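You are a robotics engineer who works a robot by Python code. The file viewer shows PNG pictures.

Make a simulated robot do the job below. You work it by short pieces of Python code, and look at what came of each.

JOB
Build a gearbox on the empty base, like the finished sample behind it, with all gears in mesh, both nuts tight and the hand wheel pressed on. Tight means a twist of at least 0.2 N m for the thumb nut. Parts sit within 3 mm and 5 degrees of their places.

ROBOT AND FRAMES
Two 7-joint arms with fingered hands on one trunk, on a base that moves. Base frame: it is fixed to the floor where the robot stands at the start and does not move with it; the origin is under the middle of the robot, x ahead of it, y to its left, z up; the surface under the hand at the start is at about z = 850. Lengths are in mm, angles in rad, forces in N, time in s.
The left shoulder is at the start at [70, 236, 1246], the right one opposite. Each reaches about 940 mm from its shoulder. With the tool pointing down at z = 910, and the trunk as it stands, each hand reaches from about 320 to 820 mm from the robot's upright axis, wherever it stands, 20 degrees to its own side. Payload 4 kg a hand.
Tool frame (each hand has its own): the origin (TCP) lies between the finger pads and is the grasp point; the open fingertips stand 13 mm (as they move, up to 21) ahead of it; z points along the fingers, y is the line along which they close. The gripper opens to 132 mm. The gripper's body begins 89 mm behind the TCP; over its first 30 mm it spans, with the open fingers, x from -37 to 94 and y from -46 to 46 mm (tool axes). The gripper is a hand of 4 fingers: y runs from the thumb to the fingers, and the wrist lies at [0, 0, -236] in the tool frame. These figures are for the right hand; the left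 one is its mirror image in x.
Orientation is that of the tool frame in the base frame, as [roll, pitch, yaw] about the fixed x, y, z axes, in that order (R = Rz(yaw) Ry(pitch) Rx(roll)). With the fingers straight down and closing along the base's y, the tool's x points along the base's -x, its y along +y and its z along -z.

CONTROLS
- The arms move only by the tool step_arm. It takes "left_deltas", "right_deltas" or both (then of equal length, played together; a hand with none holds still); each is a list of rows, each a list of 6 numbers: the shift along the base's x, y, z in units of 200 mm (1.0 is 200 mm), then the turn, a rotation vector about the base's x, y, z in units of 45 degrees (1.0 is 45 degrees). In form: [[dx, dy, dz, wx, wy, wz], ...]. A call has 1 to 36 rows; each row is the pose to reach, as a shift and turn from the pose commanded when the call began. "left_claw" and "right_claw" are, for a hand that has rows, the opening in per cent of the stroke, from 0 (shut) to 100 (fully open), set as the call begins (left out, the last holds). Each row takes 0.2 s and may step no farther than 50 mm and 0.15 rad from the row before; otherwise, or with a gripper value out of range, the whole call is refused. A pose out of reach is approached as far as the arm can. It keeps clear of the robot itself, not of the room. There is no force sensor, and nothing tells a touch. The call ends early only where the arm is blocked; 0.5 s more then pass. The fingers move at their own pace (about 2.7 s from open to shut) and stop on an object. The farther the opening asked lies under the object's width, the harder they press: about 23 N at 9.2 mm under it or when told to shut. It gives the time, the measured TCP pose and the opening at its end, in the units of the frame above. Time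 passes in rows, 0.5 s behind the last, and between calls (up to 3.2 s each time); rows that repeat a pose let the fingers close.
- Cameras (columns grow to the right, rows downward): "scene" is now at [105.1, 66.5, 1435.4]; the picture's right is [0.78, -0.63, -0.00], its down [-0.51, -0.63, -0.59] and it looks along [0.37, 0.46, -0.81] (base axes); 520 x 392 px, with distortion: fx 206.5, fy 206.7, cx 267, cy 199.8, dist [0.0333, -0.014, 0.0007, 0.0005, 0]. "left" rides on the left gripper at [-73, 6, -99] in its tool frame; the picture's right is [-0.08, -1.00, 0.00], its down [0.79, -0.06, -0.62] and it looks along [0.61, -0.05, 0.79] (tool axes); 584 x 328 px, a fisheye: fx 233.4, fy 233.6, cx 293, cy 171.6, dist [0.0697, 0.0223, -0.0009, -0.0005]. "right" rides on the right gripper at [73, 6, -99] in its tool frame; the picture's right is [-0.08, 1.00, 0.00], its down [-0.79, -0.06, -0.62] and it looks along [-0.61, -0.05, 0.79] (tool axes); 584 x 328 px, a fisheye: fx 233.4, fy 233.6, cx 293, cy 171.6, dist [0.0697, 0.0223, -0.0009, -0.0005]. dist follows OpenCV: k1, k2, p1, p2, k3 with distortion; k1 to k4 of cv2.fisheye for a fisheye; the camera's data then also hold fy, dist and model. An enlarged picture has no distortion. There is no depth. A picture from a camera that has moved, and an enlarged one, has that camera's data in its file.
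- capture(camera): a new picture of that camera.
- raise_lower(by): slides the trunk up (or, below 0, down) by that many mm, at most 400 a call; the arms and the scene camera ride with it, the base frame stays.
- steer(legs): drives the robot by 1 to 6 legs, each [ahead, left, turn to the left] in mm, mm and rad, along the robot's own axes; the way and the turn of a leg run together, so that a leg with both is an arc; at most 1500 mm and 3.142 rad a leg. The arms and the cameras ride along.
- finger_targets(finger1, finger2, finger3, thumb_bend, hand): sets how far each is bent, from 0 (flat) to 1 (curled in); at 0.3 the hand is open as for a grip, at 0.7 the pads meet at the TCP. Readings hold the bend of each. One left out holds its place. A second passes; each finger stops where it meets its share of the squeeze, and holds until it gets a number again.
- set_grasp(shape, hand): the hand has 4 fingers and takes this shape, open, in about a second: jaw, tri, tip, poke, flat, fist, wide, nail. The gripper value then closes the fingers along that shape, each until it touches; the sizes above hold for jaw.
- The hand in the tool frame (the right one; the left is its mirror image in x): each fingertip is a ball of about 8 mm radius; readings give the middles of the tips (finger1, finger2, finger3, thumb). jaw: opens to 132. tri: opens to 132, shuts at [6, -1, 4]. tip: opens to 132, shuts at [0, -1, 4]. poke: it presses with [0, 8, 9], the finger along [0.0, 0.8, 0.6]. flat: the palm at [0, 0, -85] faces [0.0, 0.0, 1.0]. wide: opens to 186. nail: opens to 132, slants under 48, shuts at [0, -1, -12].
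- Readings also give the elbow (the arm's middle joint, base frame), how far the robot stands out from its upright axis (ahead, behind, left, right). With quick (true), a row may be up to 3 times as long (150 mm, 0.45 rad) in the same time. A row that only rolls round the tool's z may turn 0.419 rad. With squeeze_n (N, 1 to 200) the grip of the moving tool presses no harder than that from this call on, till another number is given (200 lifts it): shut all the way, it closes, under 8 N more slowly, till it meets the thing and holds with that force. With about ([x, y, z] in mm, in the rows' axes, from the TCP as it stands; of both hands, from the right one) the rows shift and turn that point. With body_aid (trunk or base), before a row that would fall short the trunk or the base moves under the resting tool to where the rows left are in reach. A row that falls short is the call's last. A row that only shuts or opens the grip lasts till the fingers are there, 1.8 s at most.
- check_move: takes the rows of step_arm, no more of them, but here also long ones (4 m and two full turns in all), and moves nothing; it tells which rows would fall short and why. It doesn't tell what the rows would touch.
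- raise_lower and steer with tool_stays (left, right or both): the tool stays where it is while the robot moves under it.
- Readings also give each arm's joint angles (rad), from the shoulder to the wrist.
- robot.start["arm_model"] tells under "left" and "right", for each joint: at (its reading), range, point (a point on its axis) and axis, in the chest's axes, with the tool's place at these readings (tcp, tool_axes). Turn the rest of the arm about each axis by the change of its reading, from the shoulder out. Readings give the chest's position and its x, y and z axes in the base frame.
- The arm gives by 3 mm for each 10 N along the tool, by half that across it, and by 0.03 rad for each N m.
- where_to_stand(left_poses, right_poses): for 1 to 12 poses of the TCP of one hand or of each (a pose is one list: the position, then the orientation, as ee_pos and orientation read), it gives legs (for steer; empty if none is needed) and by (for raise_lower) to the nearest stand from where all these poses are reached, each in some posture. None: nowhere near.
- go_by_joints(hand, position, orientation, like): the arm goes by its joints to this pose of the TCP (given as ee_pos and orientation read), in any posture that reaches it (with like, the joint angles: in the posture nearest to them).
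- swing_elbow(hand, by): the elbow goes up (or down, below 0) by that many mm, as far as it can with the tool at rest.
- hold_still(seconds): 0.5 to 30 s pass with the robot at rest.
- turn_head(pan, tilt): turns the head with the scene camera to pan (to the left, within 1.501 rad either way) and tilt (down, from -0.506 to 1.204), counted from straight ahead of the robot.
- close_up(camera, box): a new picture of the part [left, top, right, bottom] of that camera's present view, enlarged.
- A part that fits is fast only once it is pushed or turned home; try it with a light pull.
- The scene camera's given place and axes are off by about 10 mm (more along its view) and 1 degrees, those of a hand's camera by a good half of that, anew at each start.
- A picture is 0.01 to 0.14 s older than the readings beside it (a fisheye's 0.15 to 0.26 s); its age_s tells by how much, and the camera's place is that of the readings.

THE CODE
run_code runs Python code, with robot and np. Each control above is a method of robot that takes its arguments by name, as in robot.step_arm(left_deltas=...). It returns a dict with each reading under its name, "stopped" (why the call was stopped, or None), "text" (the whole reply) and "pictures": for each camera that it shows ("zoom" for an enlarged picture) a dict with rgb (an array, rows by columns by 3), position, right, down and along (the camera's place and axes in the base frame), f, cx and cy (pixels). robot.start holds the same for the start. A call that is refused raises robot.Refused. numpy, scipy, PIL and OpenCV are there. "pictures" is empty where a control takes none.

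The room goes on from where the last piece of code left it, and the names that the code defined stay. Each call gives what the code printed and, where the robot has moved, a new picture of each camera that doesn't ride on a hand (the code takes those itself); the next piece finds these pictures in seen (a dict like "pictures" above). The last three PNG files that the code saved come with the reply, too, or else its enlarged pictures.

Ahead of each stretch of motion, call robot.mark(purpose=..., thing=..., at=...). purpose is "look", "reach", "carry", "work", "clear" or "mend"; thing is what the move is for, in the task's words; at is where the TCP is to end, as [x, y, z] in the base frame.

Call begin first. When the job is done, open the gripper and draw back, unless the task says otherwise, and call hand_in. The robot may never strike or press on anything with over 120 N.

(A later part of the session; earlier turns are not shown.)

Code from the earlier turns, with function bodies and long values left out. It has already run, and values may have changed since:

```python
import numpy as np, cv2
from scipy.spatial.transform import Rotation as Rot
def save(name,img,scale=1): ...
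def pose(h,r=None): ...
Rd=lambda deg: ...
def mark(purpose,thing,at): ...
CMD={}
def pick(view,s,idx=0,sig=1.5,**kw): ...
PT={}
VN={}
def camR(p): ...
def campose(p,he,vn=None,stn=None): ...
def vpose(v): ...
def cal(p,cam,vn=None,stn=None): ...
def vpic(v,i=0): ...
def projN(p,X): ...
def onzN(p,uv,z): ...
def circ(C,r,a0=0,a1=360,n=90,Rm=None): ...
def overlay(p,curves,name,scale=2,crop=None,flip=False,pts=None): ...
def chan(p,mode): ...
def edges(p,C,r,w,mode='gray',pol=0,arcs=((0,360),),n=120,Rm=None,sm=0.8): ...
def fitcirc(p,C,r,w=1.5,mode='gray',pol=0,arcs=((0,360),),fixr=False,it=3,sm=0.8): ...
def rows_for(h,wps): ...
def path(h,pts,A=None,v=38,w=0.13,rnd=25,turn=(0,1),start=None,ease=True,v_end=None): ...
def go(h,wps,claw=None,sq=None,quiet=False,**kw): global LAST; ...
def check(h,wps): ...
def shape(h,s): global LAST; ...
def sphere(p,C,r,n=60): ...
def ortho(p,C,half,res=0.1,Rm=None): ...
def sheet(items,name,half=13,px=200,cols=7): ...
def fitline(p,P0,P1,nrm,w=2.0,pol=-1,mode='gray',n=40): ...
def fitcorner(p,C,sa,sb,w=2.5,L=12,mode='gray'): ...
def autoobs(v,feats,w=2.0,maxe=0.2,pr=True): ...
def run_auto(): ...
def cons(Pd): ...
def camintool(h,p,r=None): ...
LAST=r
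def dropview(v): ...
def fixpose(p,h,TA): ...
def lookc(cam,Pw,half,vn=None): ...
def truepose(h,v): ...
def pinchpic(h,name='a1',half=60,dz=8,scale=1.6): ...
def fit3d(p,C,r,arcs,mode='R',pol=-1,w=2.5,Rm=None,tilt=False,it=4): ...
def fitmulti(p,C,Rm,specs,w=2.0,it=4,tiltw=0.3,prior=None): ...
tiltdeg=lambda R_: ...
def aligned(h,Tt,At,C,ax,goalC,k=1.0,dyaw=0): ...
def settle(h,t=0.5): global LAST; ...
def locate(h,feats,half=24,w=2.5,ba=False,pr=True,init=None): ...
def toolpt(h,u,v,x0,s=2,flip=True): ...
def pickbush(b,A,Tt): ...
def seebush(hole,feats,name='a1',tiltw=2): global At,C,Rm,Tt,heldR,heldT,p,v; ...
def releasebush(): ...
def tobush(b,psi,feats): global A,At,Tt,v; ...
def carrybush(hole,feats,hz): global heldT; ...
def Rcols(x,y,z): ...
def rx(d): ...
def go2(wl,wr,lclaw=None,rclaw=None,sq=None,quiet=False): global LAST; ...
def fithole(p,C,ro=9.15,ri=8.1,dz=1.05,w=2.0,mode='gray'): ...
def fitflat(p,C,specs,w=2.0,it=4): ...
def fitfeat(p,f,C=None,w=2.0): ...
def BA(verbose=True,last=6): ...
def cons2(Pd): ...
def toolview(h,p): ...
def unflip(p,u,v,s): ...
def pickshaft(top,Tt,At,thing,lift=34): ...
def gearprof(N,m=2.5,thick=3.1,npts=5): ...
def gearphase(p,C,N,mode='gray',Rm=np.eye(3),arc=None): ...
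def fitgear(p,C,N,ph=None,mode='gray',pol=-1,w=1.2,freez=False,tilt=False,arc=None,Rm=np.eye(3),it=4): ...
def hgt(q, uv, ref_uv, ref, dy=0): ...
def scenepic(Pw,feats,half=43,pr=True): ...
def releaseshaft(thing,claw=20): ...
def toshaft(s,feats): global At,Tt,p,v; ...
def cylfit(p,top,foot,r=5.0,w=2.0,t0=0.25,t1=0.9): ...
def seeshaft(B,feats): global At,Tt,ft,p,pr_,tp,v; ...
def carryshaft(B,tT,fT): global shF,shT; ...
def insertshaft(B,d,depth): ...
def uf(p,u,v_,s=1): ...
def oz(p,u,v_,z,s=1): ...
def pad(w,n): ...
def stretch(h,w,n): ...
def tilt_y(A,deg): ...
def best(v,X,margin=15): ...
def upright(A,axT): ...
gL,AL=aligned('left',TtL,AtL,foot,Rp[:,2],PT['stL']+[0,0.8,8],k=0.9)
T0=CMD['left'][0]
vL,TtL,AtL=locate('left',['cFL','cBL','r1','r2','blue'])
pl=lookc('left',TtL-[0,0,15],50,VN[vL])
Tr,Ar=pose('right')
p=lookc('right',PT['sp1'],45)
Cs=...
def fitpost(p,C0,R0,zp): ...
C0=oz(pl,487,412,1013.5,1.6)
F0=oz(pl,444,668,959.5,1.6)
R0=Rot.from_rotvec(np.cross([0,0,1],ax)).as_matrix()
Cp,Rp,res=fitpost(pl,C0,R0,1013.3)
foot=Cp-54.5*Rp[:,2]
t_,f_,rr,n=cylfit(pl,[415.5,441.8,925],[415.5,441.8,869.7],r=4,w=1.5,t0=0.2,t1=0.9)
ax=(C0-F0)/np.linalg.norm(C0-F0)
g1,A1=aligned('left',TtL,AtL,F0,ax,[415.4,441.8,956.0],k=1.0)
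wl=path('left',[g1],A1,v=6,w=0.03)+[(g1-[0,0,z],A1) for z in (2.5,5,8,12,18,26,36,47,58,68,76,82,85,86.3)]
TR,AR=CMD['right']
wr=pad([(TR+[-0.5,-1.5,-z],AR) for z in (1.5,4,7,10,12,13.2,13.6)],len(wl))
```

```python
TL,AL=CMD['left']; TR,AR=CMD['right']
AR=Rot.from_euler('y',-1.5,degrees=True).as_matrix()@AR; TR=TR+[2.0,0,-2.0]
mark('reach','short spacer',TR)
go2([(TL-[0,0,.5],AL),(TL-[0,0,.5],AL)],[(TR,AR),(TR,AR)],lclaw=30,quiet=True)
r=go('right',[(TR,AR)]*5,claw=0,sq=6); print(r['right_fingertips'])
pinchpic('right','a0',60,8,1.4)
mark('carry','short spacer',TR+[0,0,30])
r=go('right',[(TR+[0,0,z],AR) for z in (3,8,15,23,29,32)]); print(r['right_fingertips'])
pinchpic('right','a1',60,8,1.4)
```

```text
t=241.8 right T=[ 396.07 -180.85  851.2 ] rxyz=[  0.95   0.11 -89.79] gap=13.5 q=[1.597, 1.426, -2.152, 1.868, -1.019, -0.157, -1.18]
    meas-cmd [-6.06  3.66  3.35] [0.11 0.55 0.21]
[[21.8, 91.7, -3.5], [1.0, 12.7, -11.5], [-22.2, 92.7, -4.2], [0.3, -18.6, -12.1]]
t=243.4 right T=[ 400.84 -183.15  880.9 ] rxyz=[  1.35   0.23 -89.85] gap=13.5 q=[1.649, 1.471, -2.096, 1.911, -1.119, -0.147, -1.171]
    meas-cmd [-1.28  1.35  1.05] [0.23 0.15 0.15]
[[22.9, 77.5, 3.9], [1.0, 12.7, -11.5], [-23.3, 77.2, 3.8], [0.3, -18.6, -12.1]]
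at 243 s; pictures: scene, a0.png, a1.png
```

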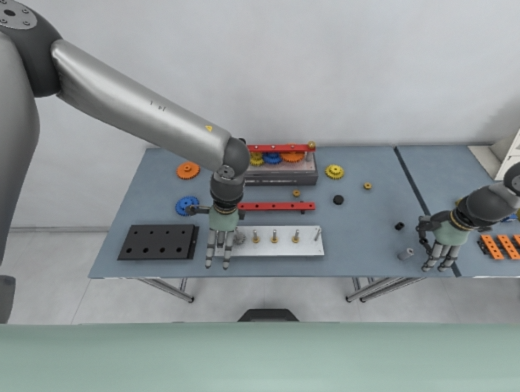

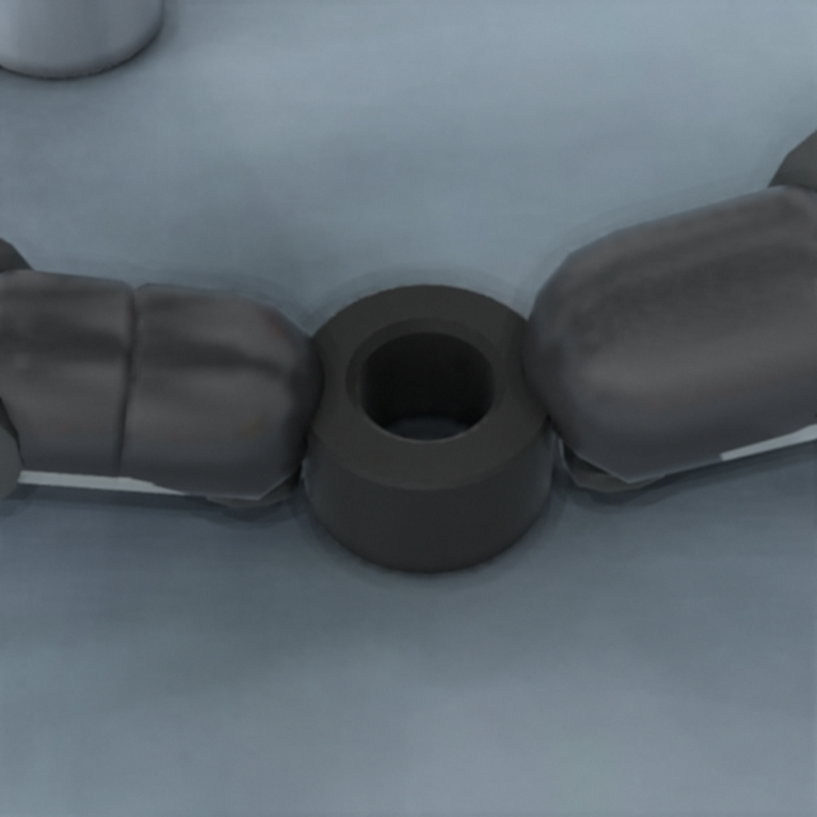

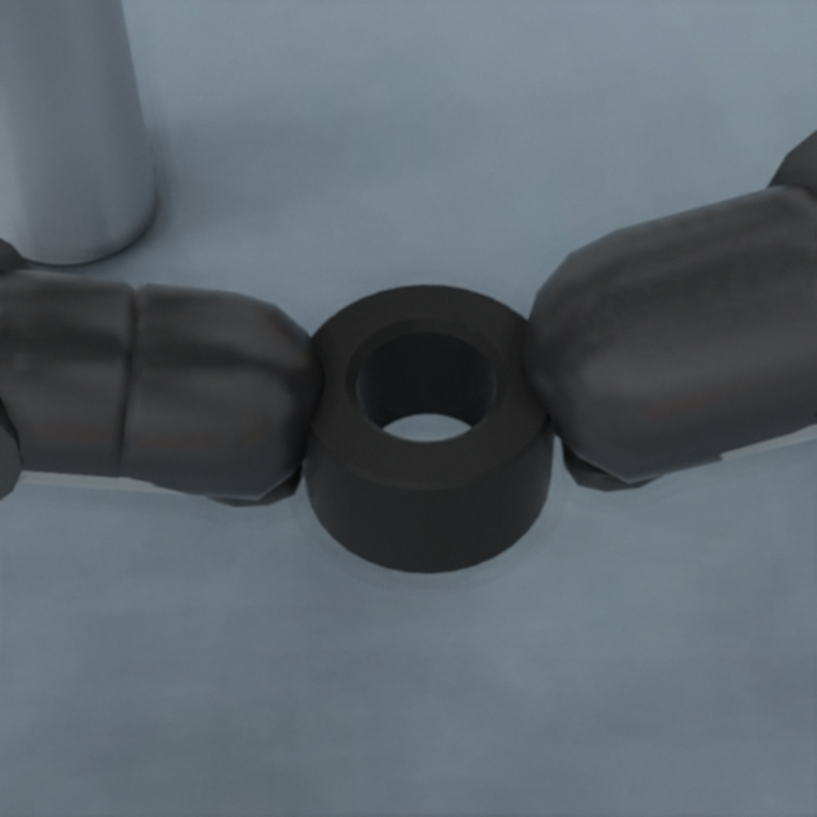

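```python
Tr,Ar=pose('right'); p=lookc('right',Tr+[0,0,8],45)
SPEC1=lambda H:[(-0.3,10,((-35,35),),'gray',1),(-H+.3,10,((115,245),),'gray',1),(0,6.1,((-70,70),),'gray',1)]
Cs,Rs,res,E=fitmulti(p,Tr+Ar@np.array([0,-2.2,-10.8]),np.eye(3),SPEC1(11)[:2],w=2,tiltw=20,it=6); sT=Ar.T@(Cs-Tr); print(sT,res)
overlay(p,[circ(Cs,10),circ(Cs-[0,0,11],10),circ(Cs,6.1)],'a2',1.2,flip=True)
sT=np.array([0.2,-2.2,-10.8]) if np.linalg.norm(sT-[0,-2.2,-10.8])>2 else sT
TR,AR=CMD['right']; TL,AL=CMD['left']
gR=np.array([*PT['B3'][:2],938.5+8+11])-AR@sT-[0,0,1.5]
wr=path('right',[[TR[0]+5,TR[1]+5,945],[420,20,972],[417,190,972],[gR[0],gR[1]-6,962],gR],AR,v=40,rnd=35)
gL=np.array([558.3,591.4,925]); wl=path('left',[[TL[0],TL[1],985],[490,520,975],gL],Rd(-90),v=30,rnd=25,turn=(0.3,0.9))
print(len(wr),len(wl),check('right',wr)); n=max(len(wl),len(wr)); mark('carry','short spacer',gR)
go2(pad(wl,n),pad(wr,n),quiet=True); shape('left','jaw')
vR,TtR,AtR=locate('right',['B2','B3','r2','r3','r4','r5','cBL','cFL'])
p=lookc('right',TtR,50,VN[vR]); Cs=TtR+AtR@sT; print('spacer top',Cs)
overlay(p,[circ(Cs,10),circ(Cs-[0,0,11],10),circ([*PT['B3'][:2],938.5],2.5),circ(PT['B3'],11)],'a1',1.6,flip=True)
```

```text
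[  0.66  -1.55 -12.06] [(0.0, 0.02), (-0.0, 0.03)]
16 12 every row is in reach
right fingertips at the last pose, as now bent (base frame): [[197.0, 370.0, 940.0], [246.0, 418.0, 956.0], [179.0, 413.0, 940.0], [275.0, 432.0, 958.0]]
[[-23.3, 74.7, 4.9], [0.4, 73.1, 5.2], [22.9, 76.5, 4.8], [0.4, -73.3, 4.3]] [0.29, 0.31, 0.29, 0.32] 130.9
R54v B2:-0.5,0.1/0.29! B3:-0.2,-0.2/0.06 r2:0.2,0.9/0.19 r3:0.1,-0.0/0.06 r4:0.0,0.0/0.06 r5:0.1,0.1/0.05 cBL:-0.1,-0.1/0.05 cFL:0.0,0.1/0.06
R54v VN [ 1.88 -0.94 -0.55] [0.08 0.06 0.04] true [413.44 275.   946.35] [  1.41   0.2  -89.8 ] true-cmd [-0.81  0.09  2.44]
spacer top [414.69 274.31 958.44]
at 249 s; pictures: scene, a2.png, a1.png
```

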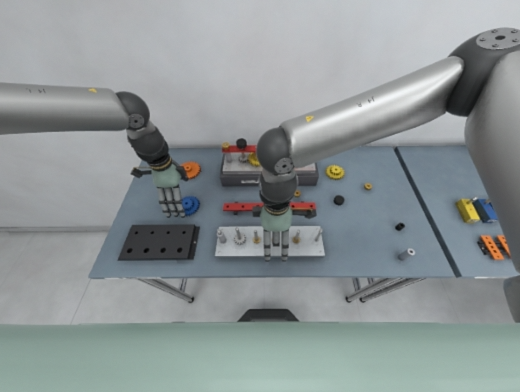

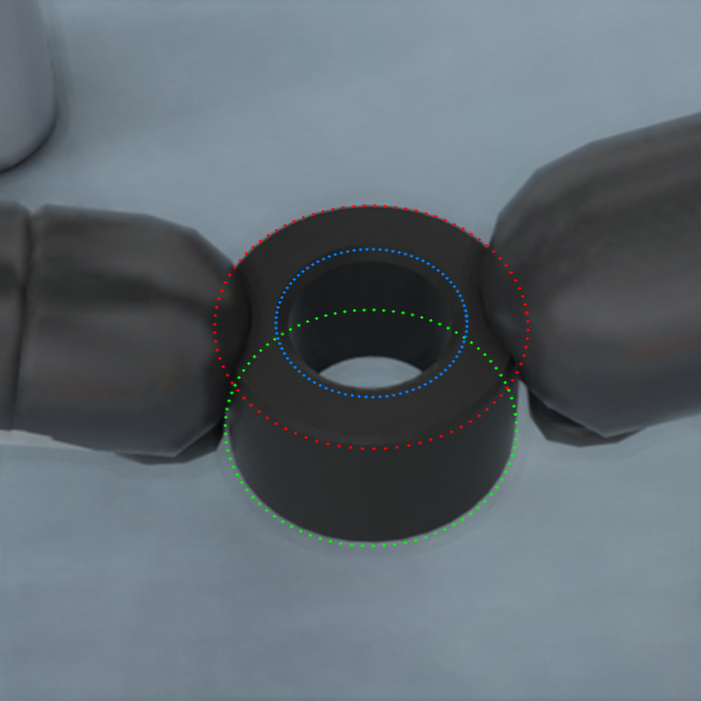

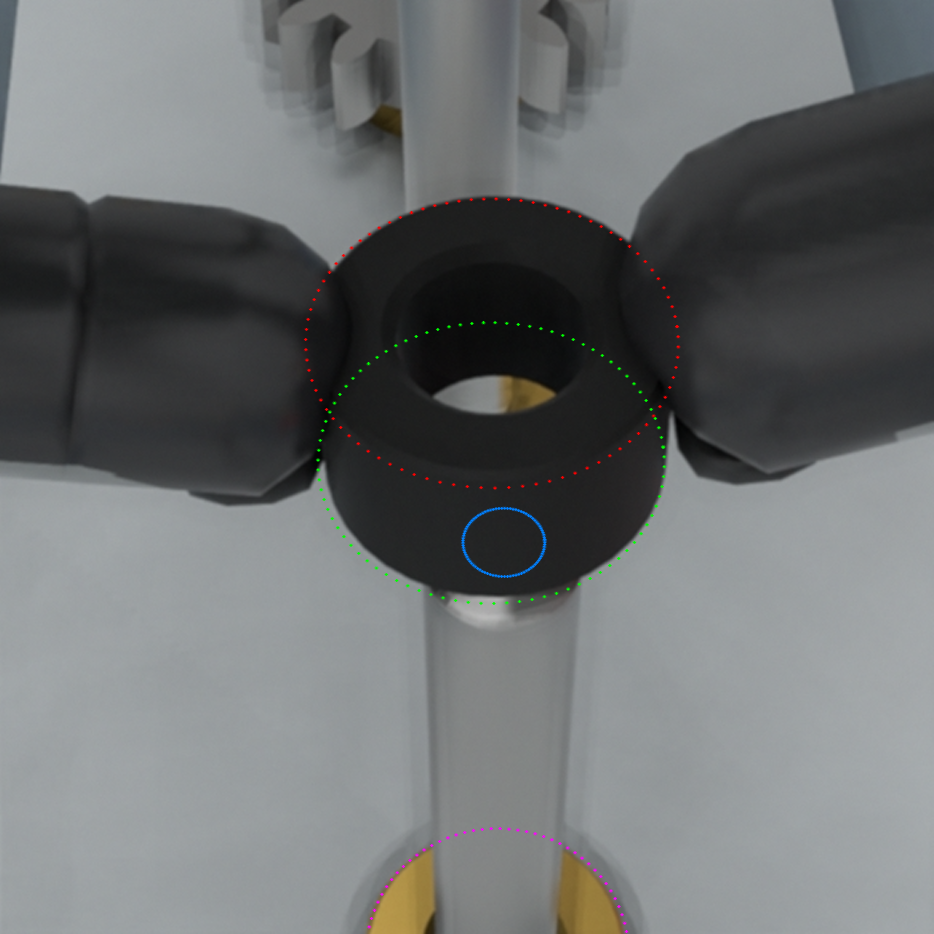

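```python
def slide(h,d,depth,thing,zs=(2,4.5,7.5,11,15,21,29,39,49,59,69,79)):
    g0=CMD[h][0]+[d[0],d[1],0]; Ag=CMD[h][1]; mark('work',thing,g0-[0,0,depth])
    z_=[z for z in zs if z<depth-8]+[depth-5,depth-1.5,depth]
    return go(h,[(g0-[0,0,z],Ag) for z in z_])
slide('right',(0.7,-0.9),68.3,'short spacer')
pinchpic('right','a0',60,8,1.2)
```

```text
t=251.4 right T=[413.28 275.84 878.3 ] rxyz=[  1.47   0.   -89.85] gap=13.2 q=[1.587, 0.194, -2.039, 1.95, -1.134, -0.18, 0.143]
    meas-cmd [-1.68  1.83  2.69] [-0.    0.03  0.15]
at 251 s; pictures: scene, a0.png
```

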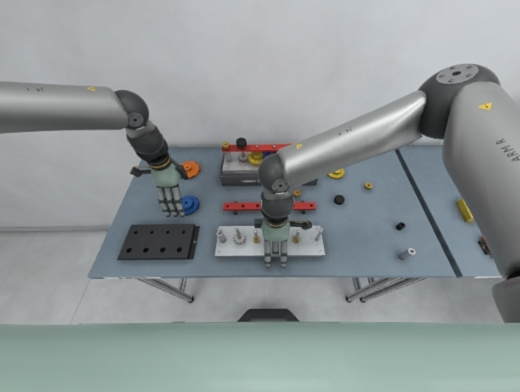

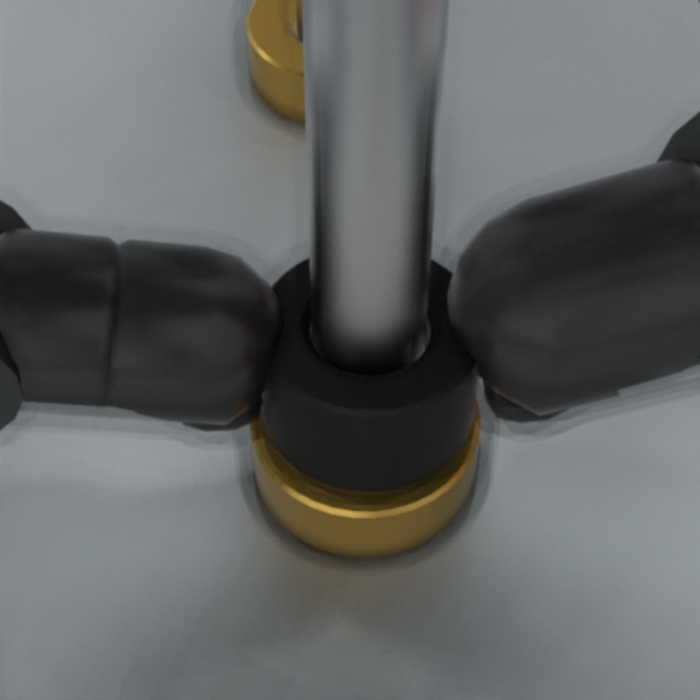

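```python
TR,AR=CMD['right']; mark('clear','short spacer',TR+[0,0,60])
go('right',[(TR+[0,0,.3],AR),(TR+[0,0,1],AR),(TR+[0,0,3],AR)],claw=26,quiet=True)
A=Rd(-90); gR=PT['postA']+[-0.5,0,10]+[0.5,-0.7,-2]; mark('reach','post',gR)
go('right',path('right',[[TR[0],TR[1],962],[413,120,966],[gR[0],gR[1]+10,945],gR],A,v=42,rnd=35,turn=(0.3,0.8)),quiet=True); settle('right')
vR,TtR,AtR=locate('right',['cFR','cBR','yel','r6'])
p=lookc('right',PT['postA'],50,VN[vR])
Cp,e_=fitflat(p,PT['postA'],[(-.4,10,((-60,60),),'gray',0),(-54.2,10,((120,240),),'gray',0)],w=3); print(Cp,e_,Cp-TtR)
overlay(p,[circ(Cp,9.5),circ(Cp-[0,0,54.2],10),circ(Cp,5.15)],'a1',1.6,flip=True)
```

```text
t=258.0 right T=[ 362.03 -119.63  916.5 ] rxyz=[ -0.09   0.06 -90.07] gap=34.7 q=[1.815, 1.492, -2.173, 2.18, -1.258, -0.187, -0.918]
    meas-cmd [-3.27  1.37  2.5 ]
R55v cFR:-0.0,0.0/0.08 cBR:0.0,-0.0/0.06 yel:-0.0,0.0/0.06 r6:-0.6,0.2/0.26!
R55v VN [2.57 0.1  0.31] [ 0.   -0.06 -0.05] true [ 364.78 -119.53  916.82] [ -0.03   0.06 -90.13] true-cmd [-0.52  1.47  2.82]
[ 365.82 -119.69  906.  ] 0.12116706684895373 [  1.04  -0.16 -10.82]
at 258 s; pictures: scene, a1.png
```

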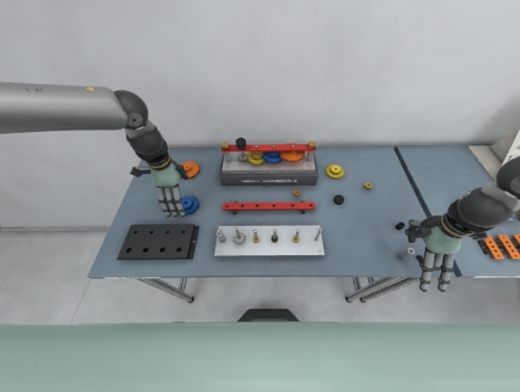

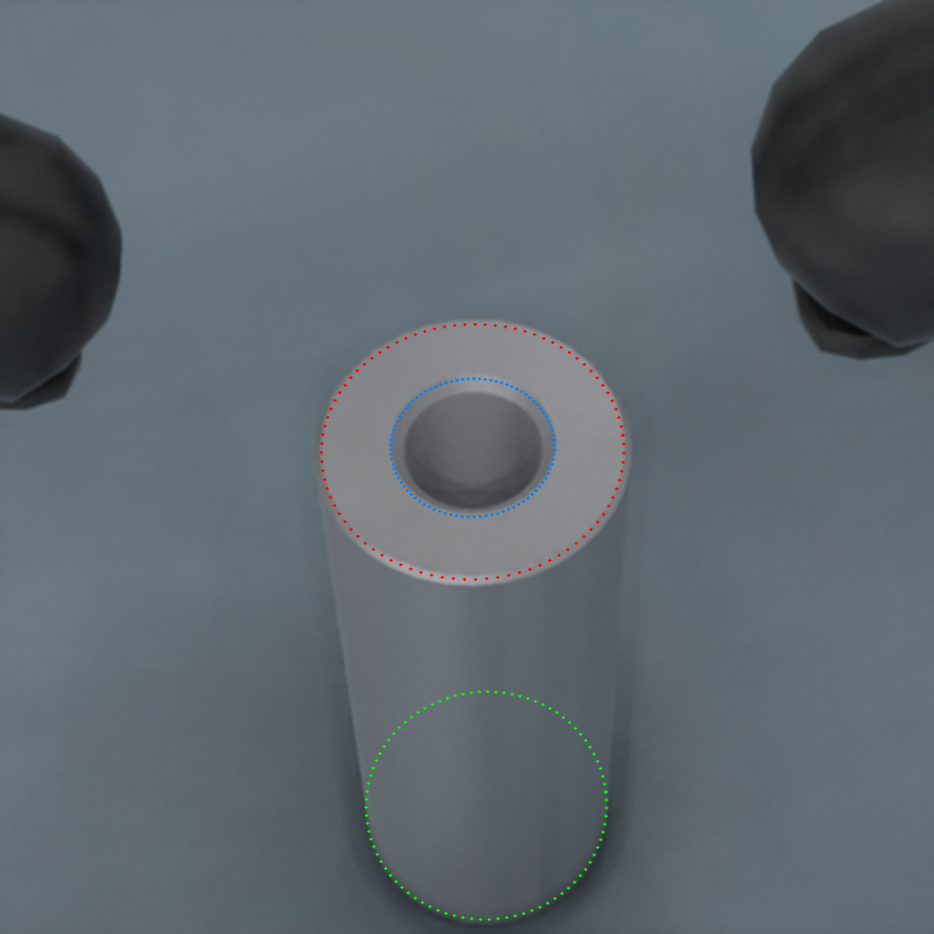

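```python
TR,AR=CMD['right']; g=TR+[0.4,-0.2,882.5-TtR[2]]; mark('reach','post',g)
go('right',path('right',[g],v=12),quiet=True)
go('right',[(g,AR)]*4,claw=0,sq=10)
mark('carry','post',g+[0,0,30]); go('right',[(g+[0,0,z],AR) for z in (3,8,15,23,29,32)])
Tr,Ar=pose('right'); p=lookc('right',Tr+[0,0,0],65)
C0=Tr+Ar@np.array([0,-1,-23.5])
Cp,e_=fitflat(p,C0,[(-.4,10,((-50,50),),'gray',0),(0,5.15,((-80,80),),'gray',0)],w=2)
Fp,e2=fitflat(p,C0-[0,0,54.2],[(0,10,((105,255),),'gray',0)],w=3.5); print(Ar.T@(Cp-Tr),Ar.T@(Fp-Tr),e_,e2)
overlay(p,[circ(Cp,9.5),circ(Fp,10),circ(Cp,5.15)],'a1',1.6,flip=True)
```

```text
t=261.5 right T=[ 362.85 -119.78  880.1 ] rxyz=[ -0.09   0.06 -90.07] gap=13.9 q=[1.723, 1.447, -2.211, 2.121, -1.133, -0.232, -0.953]
    meas-cmd [-2.85  1.42  0.42] [ 0.06  0.09 -0.07]
t=263.0 right T=[ 363.42 -119.72  914.5 ] rxyz=[  0.03   0.06 -90.07] gap=13.9 q=[1.78, 1.491, -2.145, 2.176, -1.255, -0.19, -0.92]
    meas-cmd [-2.28  1.48  2.82] [ 0.06 -0.03 -0.07]
[  0.64  -1.26 -23.5 ] [-0.24 -2.19 30.7 ] 0.10834238994233258 0.037859907448741126
at 263 s; pictures: scene, a1.png
```

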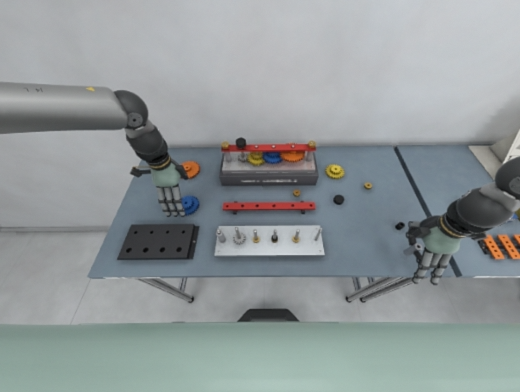

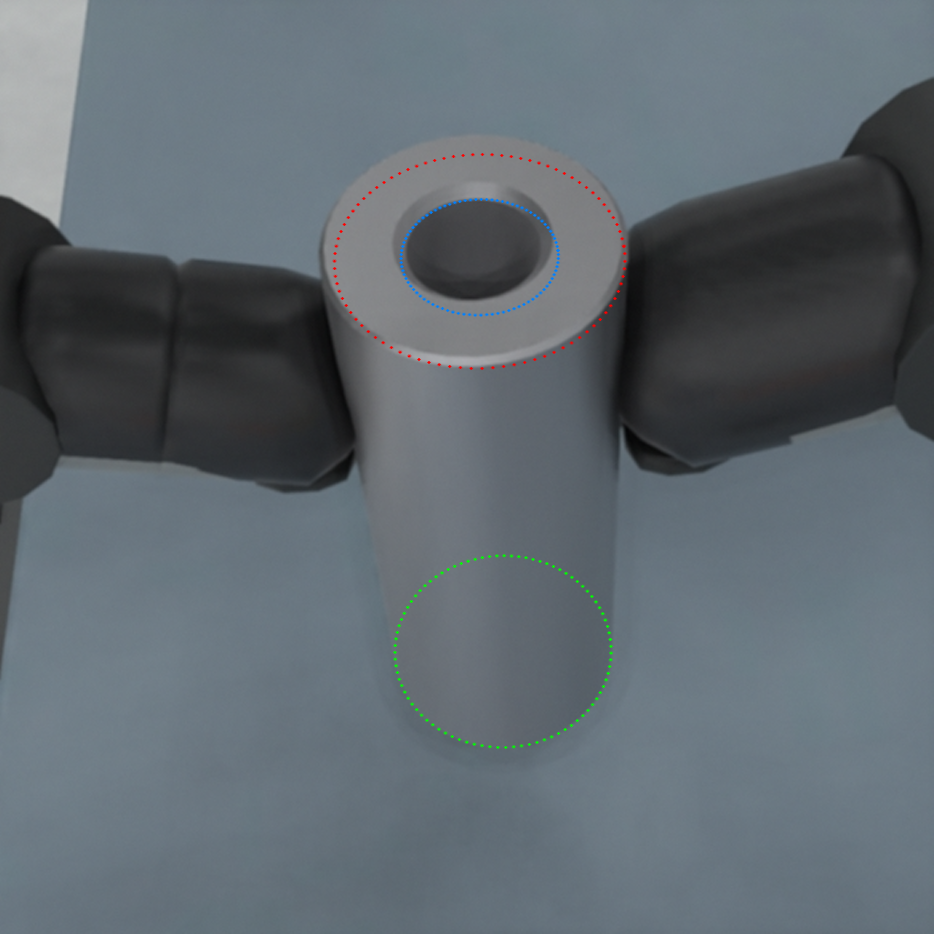

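```python
pT=np.array([0.64,-0.85,-24.9]); pF=np.array([0.55,-2.15,29.3]); TR,AR=CMD['right']
AR=upright(AR,pT-pF); gR=PT['stR']+[0,0,8]-AR@pF-[-0.7,0.5,2.3]; mark('carry','post',gR)
w=path('right',[[385,-60,960],[413,70,gR[2]+8],gR],AR,v=36,rnd=40); print(check('right',w))
go('right',w,quiet=True); settle('right')
vR,TtR,AtR=locate('right',['B4','B2','r3','r4','r5','r6','cBR','cFR'])
p=lookc('right',TtR-[0,0,15],65,VN[vR])
Fp,e2=fitflat(p,TtR+AtR@pF,[(0,10,((105,255),),'gray',0)],w=2); print('foot-stud',Fp-PT['stR'],TtR+AtR@pF-PT['stR'],'top',TtR+AtR@pT-PT['stR'])
t_,f_,rr,n=cylfit(p,[415.5,141.8,925],[415.5,141.8,869.7],r=4,w=1.5,t0=0.1,t1=0.6); print('stud',t_,f_,rr,n)
overlay(p,[circ(TtR+AtR@pT,9.5),circ(Fp,10),circ(PT['stR'],2.8),circ(PT['stR']-[0,0,20],4)],'a1',1.6,flip=True)
```

```text
every row is in reach
right fingertips at the last pose, as now bent (base frame): [[248.0, 247.0, 989.0], [303.0, 298.0, 1000.0], [231.0, 290.0, 988.0], [332.0, 311.0, 1001.0]]
t=266.9 right T=[412.55 145.74 988.3 ] rxyz=[ -1.29   0.   -89.96] gap=13.7 q=[1.857, 0.637, -1.995, 2.257, -1.232, 0.042, 0.002]
    meas-cmd [-2.21  3.85  1.26]
R56v B4:0.6,0.1/0.27! B2:0.2,-0.0/0.14 r3:-0.5,-0.0/0.18 r4:-0.3,0.6/0.21! r5:0.1,-0.0/0.06 r6:0.1,-0.0/0.05 cBR:-0.2,-0.0/0.01 cFR:-0.0,0.0/0.01
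R56v VN [ 2.03 -1.42 -0.19] [0.13 0.11 0.06] true [414.3  144.56 988.28] [ -1.41   0.13 -89.9 ] true-cmd [-0.45  2.66  1.24]
foot-stud [0.47 2.52 6.93] [0.23 2.28 6.93] top [ 0.27  2.06 61.15]
stud [415.41 141.8  925.  ] [415.47 141.8  869.7 ] 3.925 30
at 267 s; pictures: scene, a1.png
```

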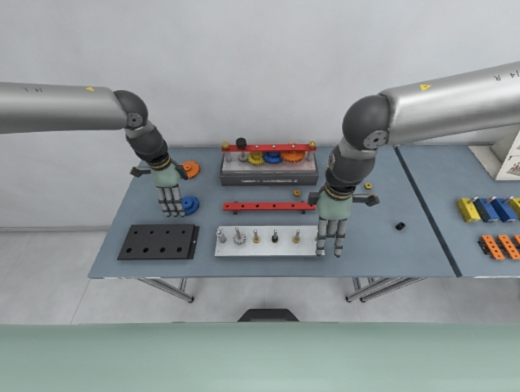

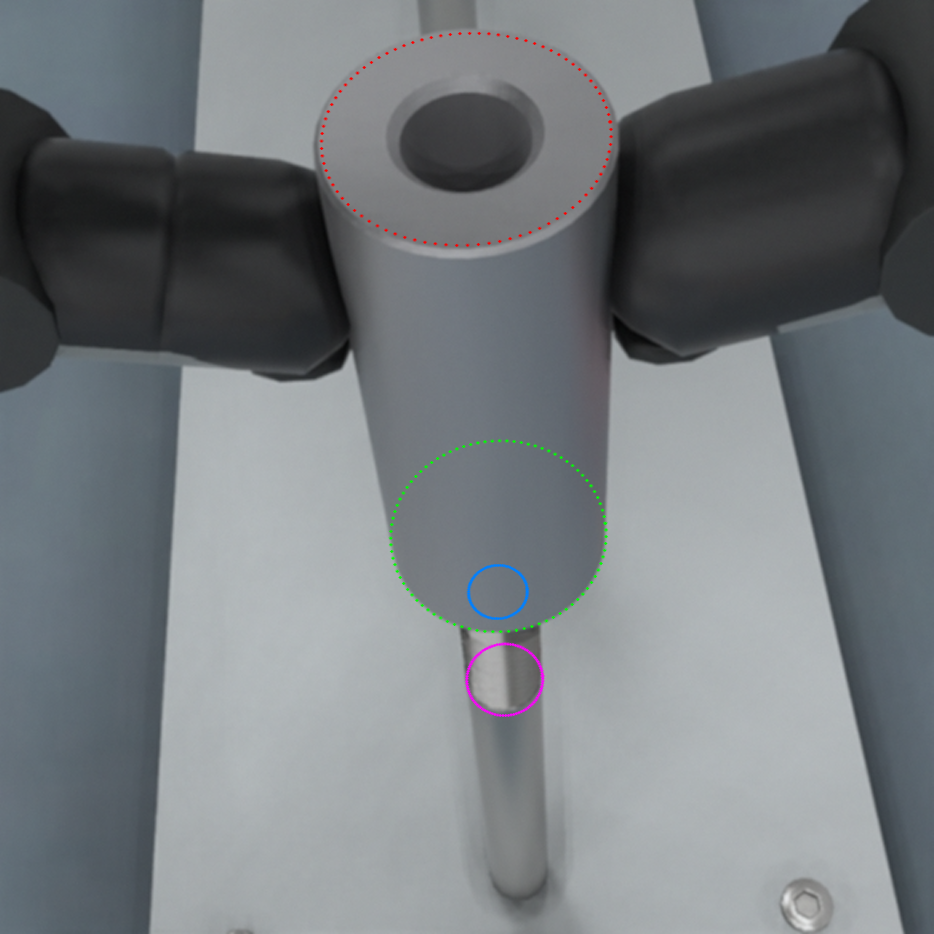

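```python
slide('right',(-0.5,-2.4),88.8,'post',zs=(1,3,5.5,8.5,12,17,25,35,47,59,70,78))
pinchpic('right','a0',65,0,1.3)
```

```text
t=270.2 right T=[411.59 143.43 900.3 ] rxyz=[ -1.41  -0.06 -89.96] gap=13.6 q=[1.67, 0.599, -2.098, 2.135, -1.126, -0.154, -0.099]
    meas-cmd [-2.66  3.93  2.06] [0.04 0.04 0.04]
at 270 s; pictures: scene, a0.png
```

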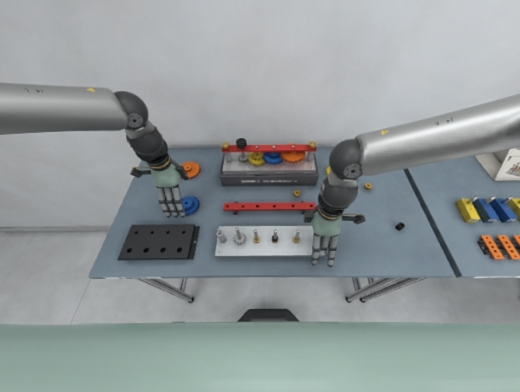

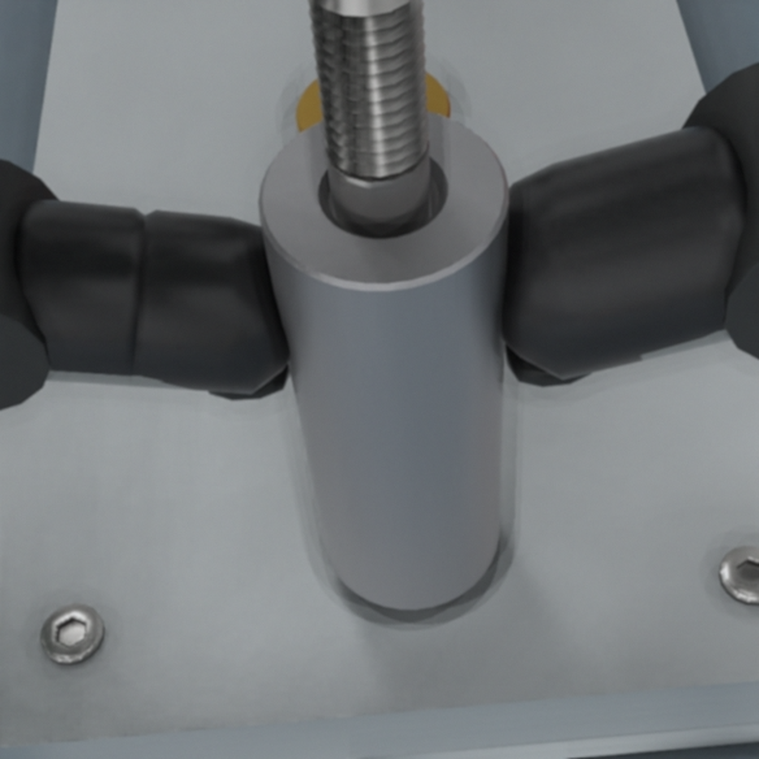

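```python
TR,AR=CMD['right']; mark('clear','post',TR+[0,-35,8])
go('right',[(TR-[0,0,.4],AR),(TR-[0,0,.4],AR),(TR+[0,-1,.5],AR)],claw=26,quiet=True)
A=Rd(-90); gR=PT['sp2']+[-1,0,10]+[0.5,-0.7,-2]; mark('reach','tall spacer',gR)
go('right',path('right',[TR+[0,-50,10],[gR[0],gR[1]+15,905],gR],A,v=40,rnd=30,turn=(0.3,0.8)),quiet=True); settle('right')
Tr,Ar=pose('right'); p=lookc('right',PT['sp2'],50)
Cs,Rs,res,E=fitmulti(p,PT['sp2']+(Tr-CMD['right'][0])-[-.5,.7,2],np.eye(3),[(-.3,10,((-90,90),),'gray',1),(-21.7,10,((115,245),),'gray',1)],w=3,tiltw=50,it=6); print('spacer top - TCP',Cs-Tr,res)
overlay(p,[circ(Cs,10),circ(Cs-[0,0,22],10)],'a1',1.4,flip=True)
```

```text
t=275.6 right T=[ 463.03 -146.05  886.5 ] rxyz=[ -0.09   0.   -89.73] gap=34.8 q=[1.712, 1.229, -2.166, 1.785, -1.107, -0.049, -1.044]
    meas-cmd [-2.47  1.15  5.  ]
spacer top - TCP [  1.24  -0.94 -10.66] [(-0.01, 0.1), (0.01, 0.07)]
at 276 s; pictures: scene, a1.png
```

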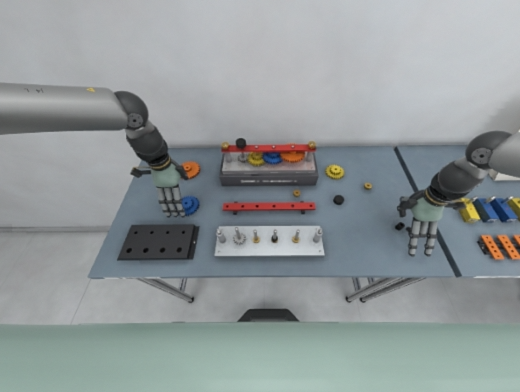

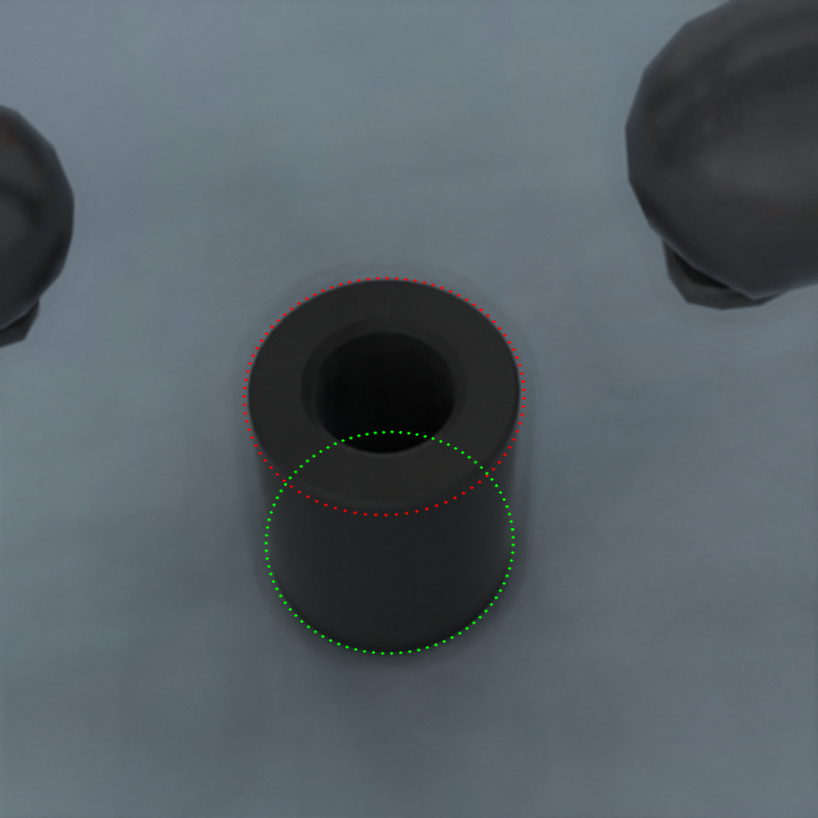

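```python
TR,AR=CMD['right']; g=TR+[0.3,-0.5,-29.3]; mark('reach','tall spacer',g)
go('right',path('right',[g],v=11),quiet=True)
go('right',[(g,AR)]*4,claw=0,sq=8)
mark('carry','tall spacer',g+[0,0,30]); go('right',[(g+[0,0,z],AR) for z in (3,8,15,23,29,32)])
Tr,Ar=pose('right'); p=lookc('right',Tr+[0,0,10],50)
C0=Tr+Ar@np.array([0.3,-1,-18])
Cp,e_=fitflat(p,C0,[(-.3,10,((-55,55),),'gray',1)],w=2.5)
Fp,e2=fitflat(p,C0-[0,0,21.7],[(0,10,((115,245),),'gray',1)],w=3); print(Ar.T@(Cp-Tr),Ar.T@(Fp-Tr),e_,e2)
overlay(p,[circ(Cp,9.5),circ(Fp,10),circ(Cp,6.1)],'a1',1.6,flip=True)
```

```text
t=279.3 right T=[ 461.8  -145.37  854.2 ] rxyz=[ -0.44   0.   -89.85] gap=14.2 q=[1.63, 1.189, -2.176, 1.733, -1.028, -0.058, -1.056]
    meas-cmd [-4.    2.33  2.  ] [-0.    0.44  0.15]
t=280.8 right T=[ 463.47 -145.81  886.8 ] rxyz=[ -0.09   0.23 -89.85] gap=14.2 q=[1.693, 1.229, -2.143, 1.784, -1.112, -0.052, -1.045]
    meas-cmd [-2.33  1.89  2.6 ] [0.23 0.09 0.15]
[  2.41  -0.57 -18.01] [-0.64 -1.64  3.7 ] 0.17537777110733543 0.01341922964976483
at 281 s; pictures: scene, a1.png
```

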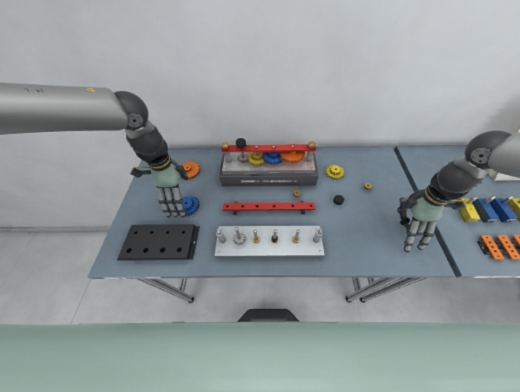

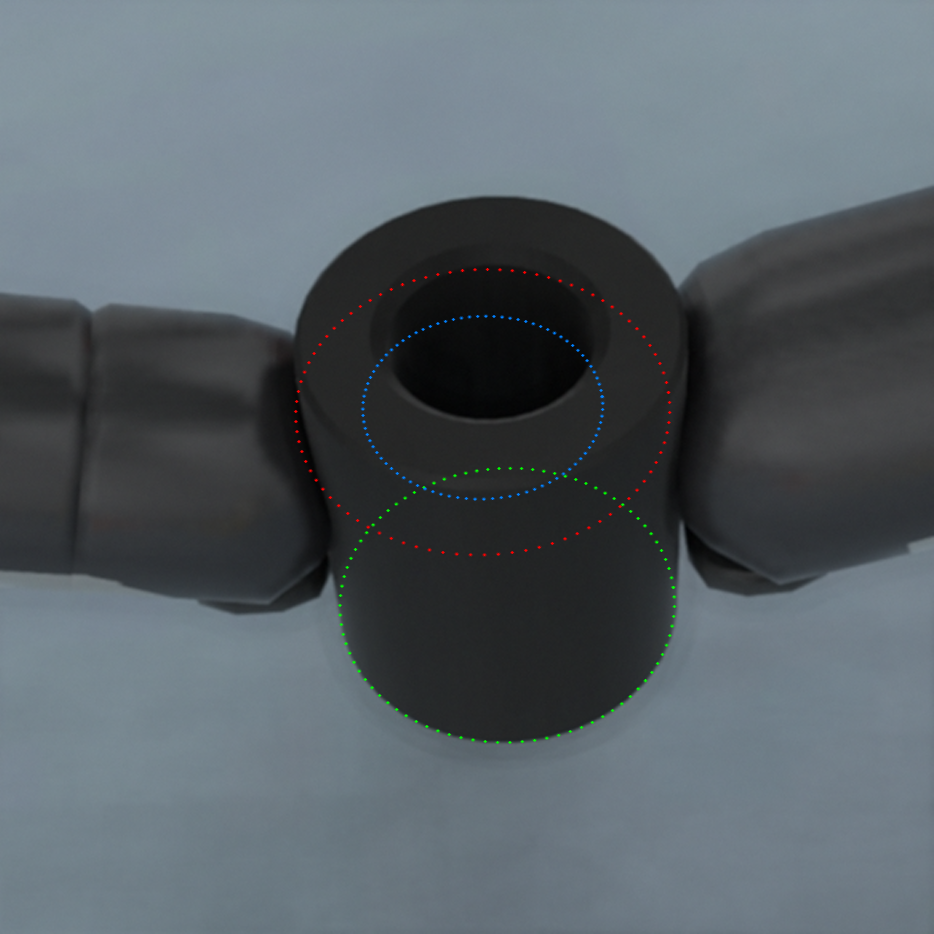

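```python
pT=np.array([-0.5,-0.9,-19.5]); pF=np.array([0.2,-1.55,2.3]); TR,AR=CMD['right']
AR=upright(AR,pT-pF); gR=np.array([*PT['B4'][:2],938.5+8])-AR@pF-[-0.7,1.2,1.8]; mark('carry','tall spacer',gR)
w=path('right',[[455,-100,940],[425,70,972],[gR[0],gR[1]-12,970],gR],AR,v=40,rnd=30)
go('right',w,quiet=True); settle('right')
vR,TtR,AtR=locate('right',['B2','r3','r4','r5','cBL','cFL'])
p=lookc('right',TtR-[0,0,10],60,VN[vR]); S4=np.array([*PT['B4'][:2],938.5])
Fp,e2=fitflat(p,TtR+AtR@pF,[(0,10,((115,245),),'gray',0)],w=1.5); print('foot-shaft',Fp-S4,TtR+AtR@pF-S4,'top',TtR+AtR@pT-S4)
t_,f_,rr,n=cylfit(p,S4-[0,0,10],PT['B4'],r=5,w=1.5,t0=0.1,t1=0.7); print('shaft',t_,f_,rr,n)
overlay(p,[circ(TtR+AtR@pT,9.5),circ(Fp,10),circ(S4,2.5),circ(PT['B4'],11)],'a1',1.6,flip=True)
```

```text
t=284.2 right T=[410.63 210.25 951.2 ] rxyz=[ -1.7    1.72 -90.07] gap=14.2 q=[1.709, 0.463, -1.95, 2.143, -1.206, -0.04, 0.075]
    meas-cmd [-4.18  4.49  4.15]
R57v B2:0.0,-0.0/0.07 r3:-0.6,1.5/0.17 r4:0.0,0.1/0.08 r5:0.0,-0.1/0.06 cBL:-0.1,-0.0/0.06 cFL:0.0,0.1/0.05
R57v VN [ 1.08 -0.35  0.4 ] [-0.02 -0.13 -0.19] true [412.18 209.87 951.56] [ -1.57   1.7  -90.26] true-cmd [-2.63  4.11  4.51]
foot-shaft [-1.6   2.91 10.72] [-1.93  2.9  10.72] top [-1.98  2.95 32.54]
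shaft [414.67 206.87 928.5 ] [414.77 206.86 877.1 ] 5.0 29
at 284 s; pictures: scene, a1.png
```

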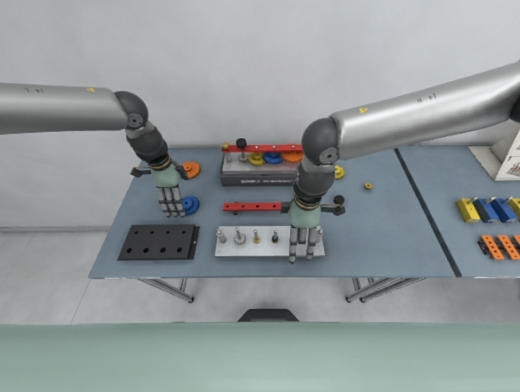

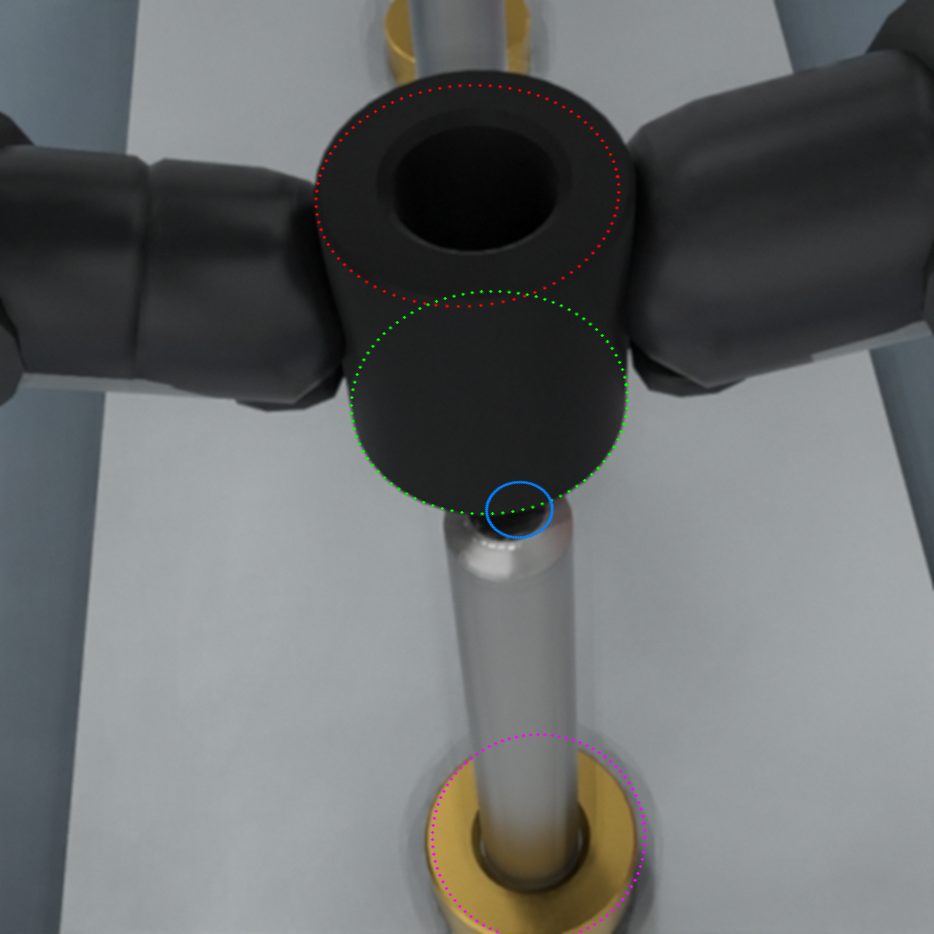

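```python
slide('right',(0.6,-2.7),71.0,'tall spacer',zs=(1.5,4,7,10,13.5,18,25,34,44,54,62))
pinchpic('right','a0',65,5,1.3)
```

```text
t=287.2 right T=[412.74 205.75 880.3 ] rxyz=[ -1.58   1.72 -90.07] gap=14.4 q=[1.583, 0.44, -2.046, 2.037, -1.11, -0.169, -0.026]
    meas-cmd [-2.67  2.7   4.25] [-0.12 -0.13 -0.05]
at 287 s; pictures: scene, a0.png
```

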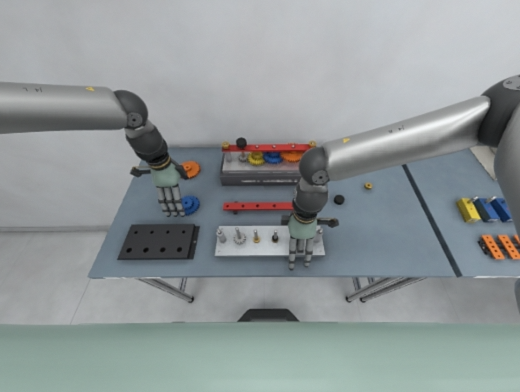

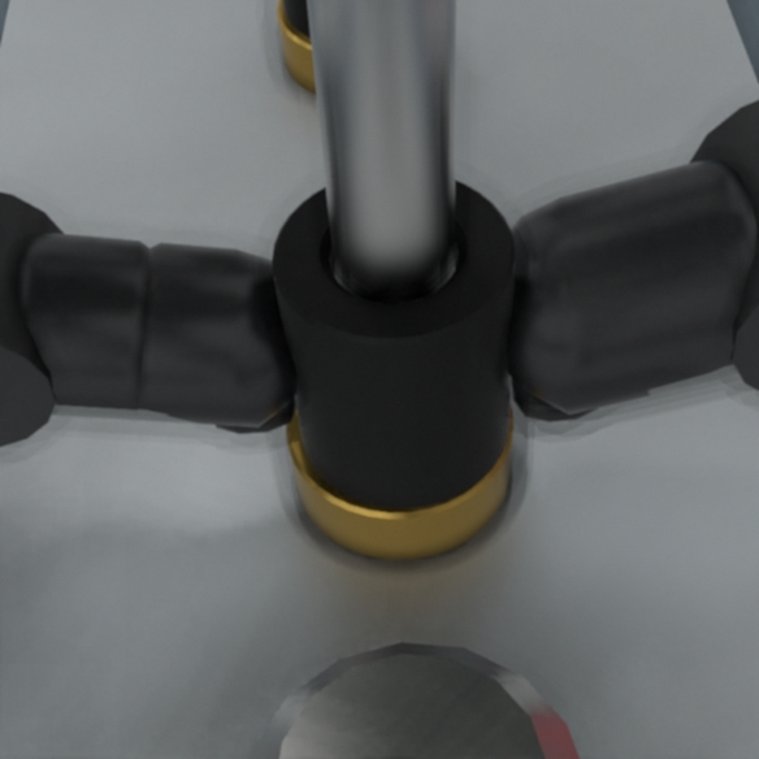

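```python
A=Rd(-90)
for h,k in (('right','yel'),('left','orange')):
    for z in (925,900,876):
        print(h,z,check(h,[(np.array([*PT[k][:2],z]),A)]).split('\n')[0])
vL,TtL,AtL=locate('left',['cBL','r1','r2','orange'])
p=lookc('left',PT['blue'],80,VN[vL])
g1=fitgear(p,PT['blue'],18,mode='gray',pol=0,freez=True); g2=fitgear(p,g1['C']-[0,0,11],32,mode='blue',pol=-1,freez=False)
for g in (g1,g2): print({k:g[k] for k in ('C','ph','err','n','off')})
overlay(p,[g1['curve'],g2['curve']],'a1',1.8,flip=True)
ps=lookc('scene',[790,23,860],40); save('a2',ps['rgb'],1.3)
```

```text
right 925 every row is in reach
right 900 every row is in reach
right 876 every row is in reach
left 925 every row is in reach
left 900 every row is in reach
left 876 every row is in reach
L58v cBL:-0.5,0.0/0.04 r1:0.1,-0.3/0.12 r2:0.1,0.1/0.06 orange:-0.0,-0.0/0.02
L58v VN [-0.66  1.59  1.28] [-0.01 -0.07 -0.04] true [558.77 592.6  926.2 ] [ -0.03  -0.18 -90.17] true-cmd [0.47 1.2  1.2 ]
{'C': array([558.1 , 591.03, 870.89]), 'ph': np.float64(18.370624224810335), 'err': 0.033218961147355314, 'n': 196, 'off': 0.2274144135714601}
{'C': array([558.08, 591.58, 859.89]), 'ph': np.float64(3.9569687295341156), 'err': 0.07165337608198102, 'n': 445, 'off': 0.17825613295604426}
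at 287 s; pictures: scene, a1.png, a2.png
```

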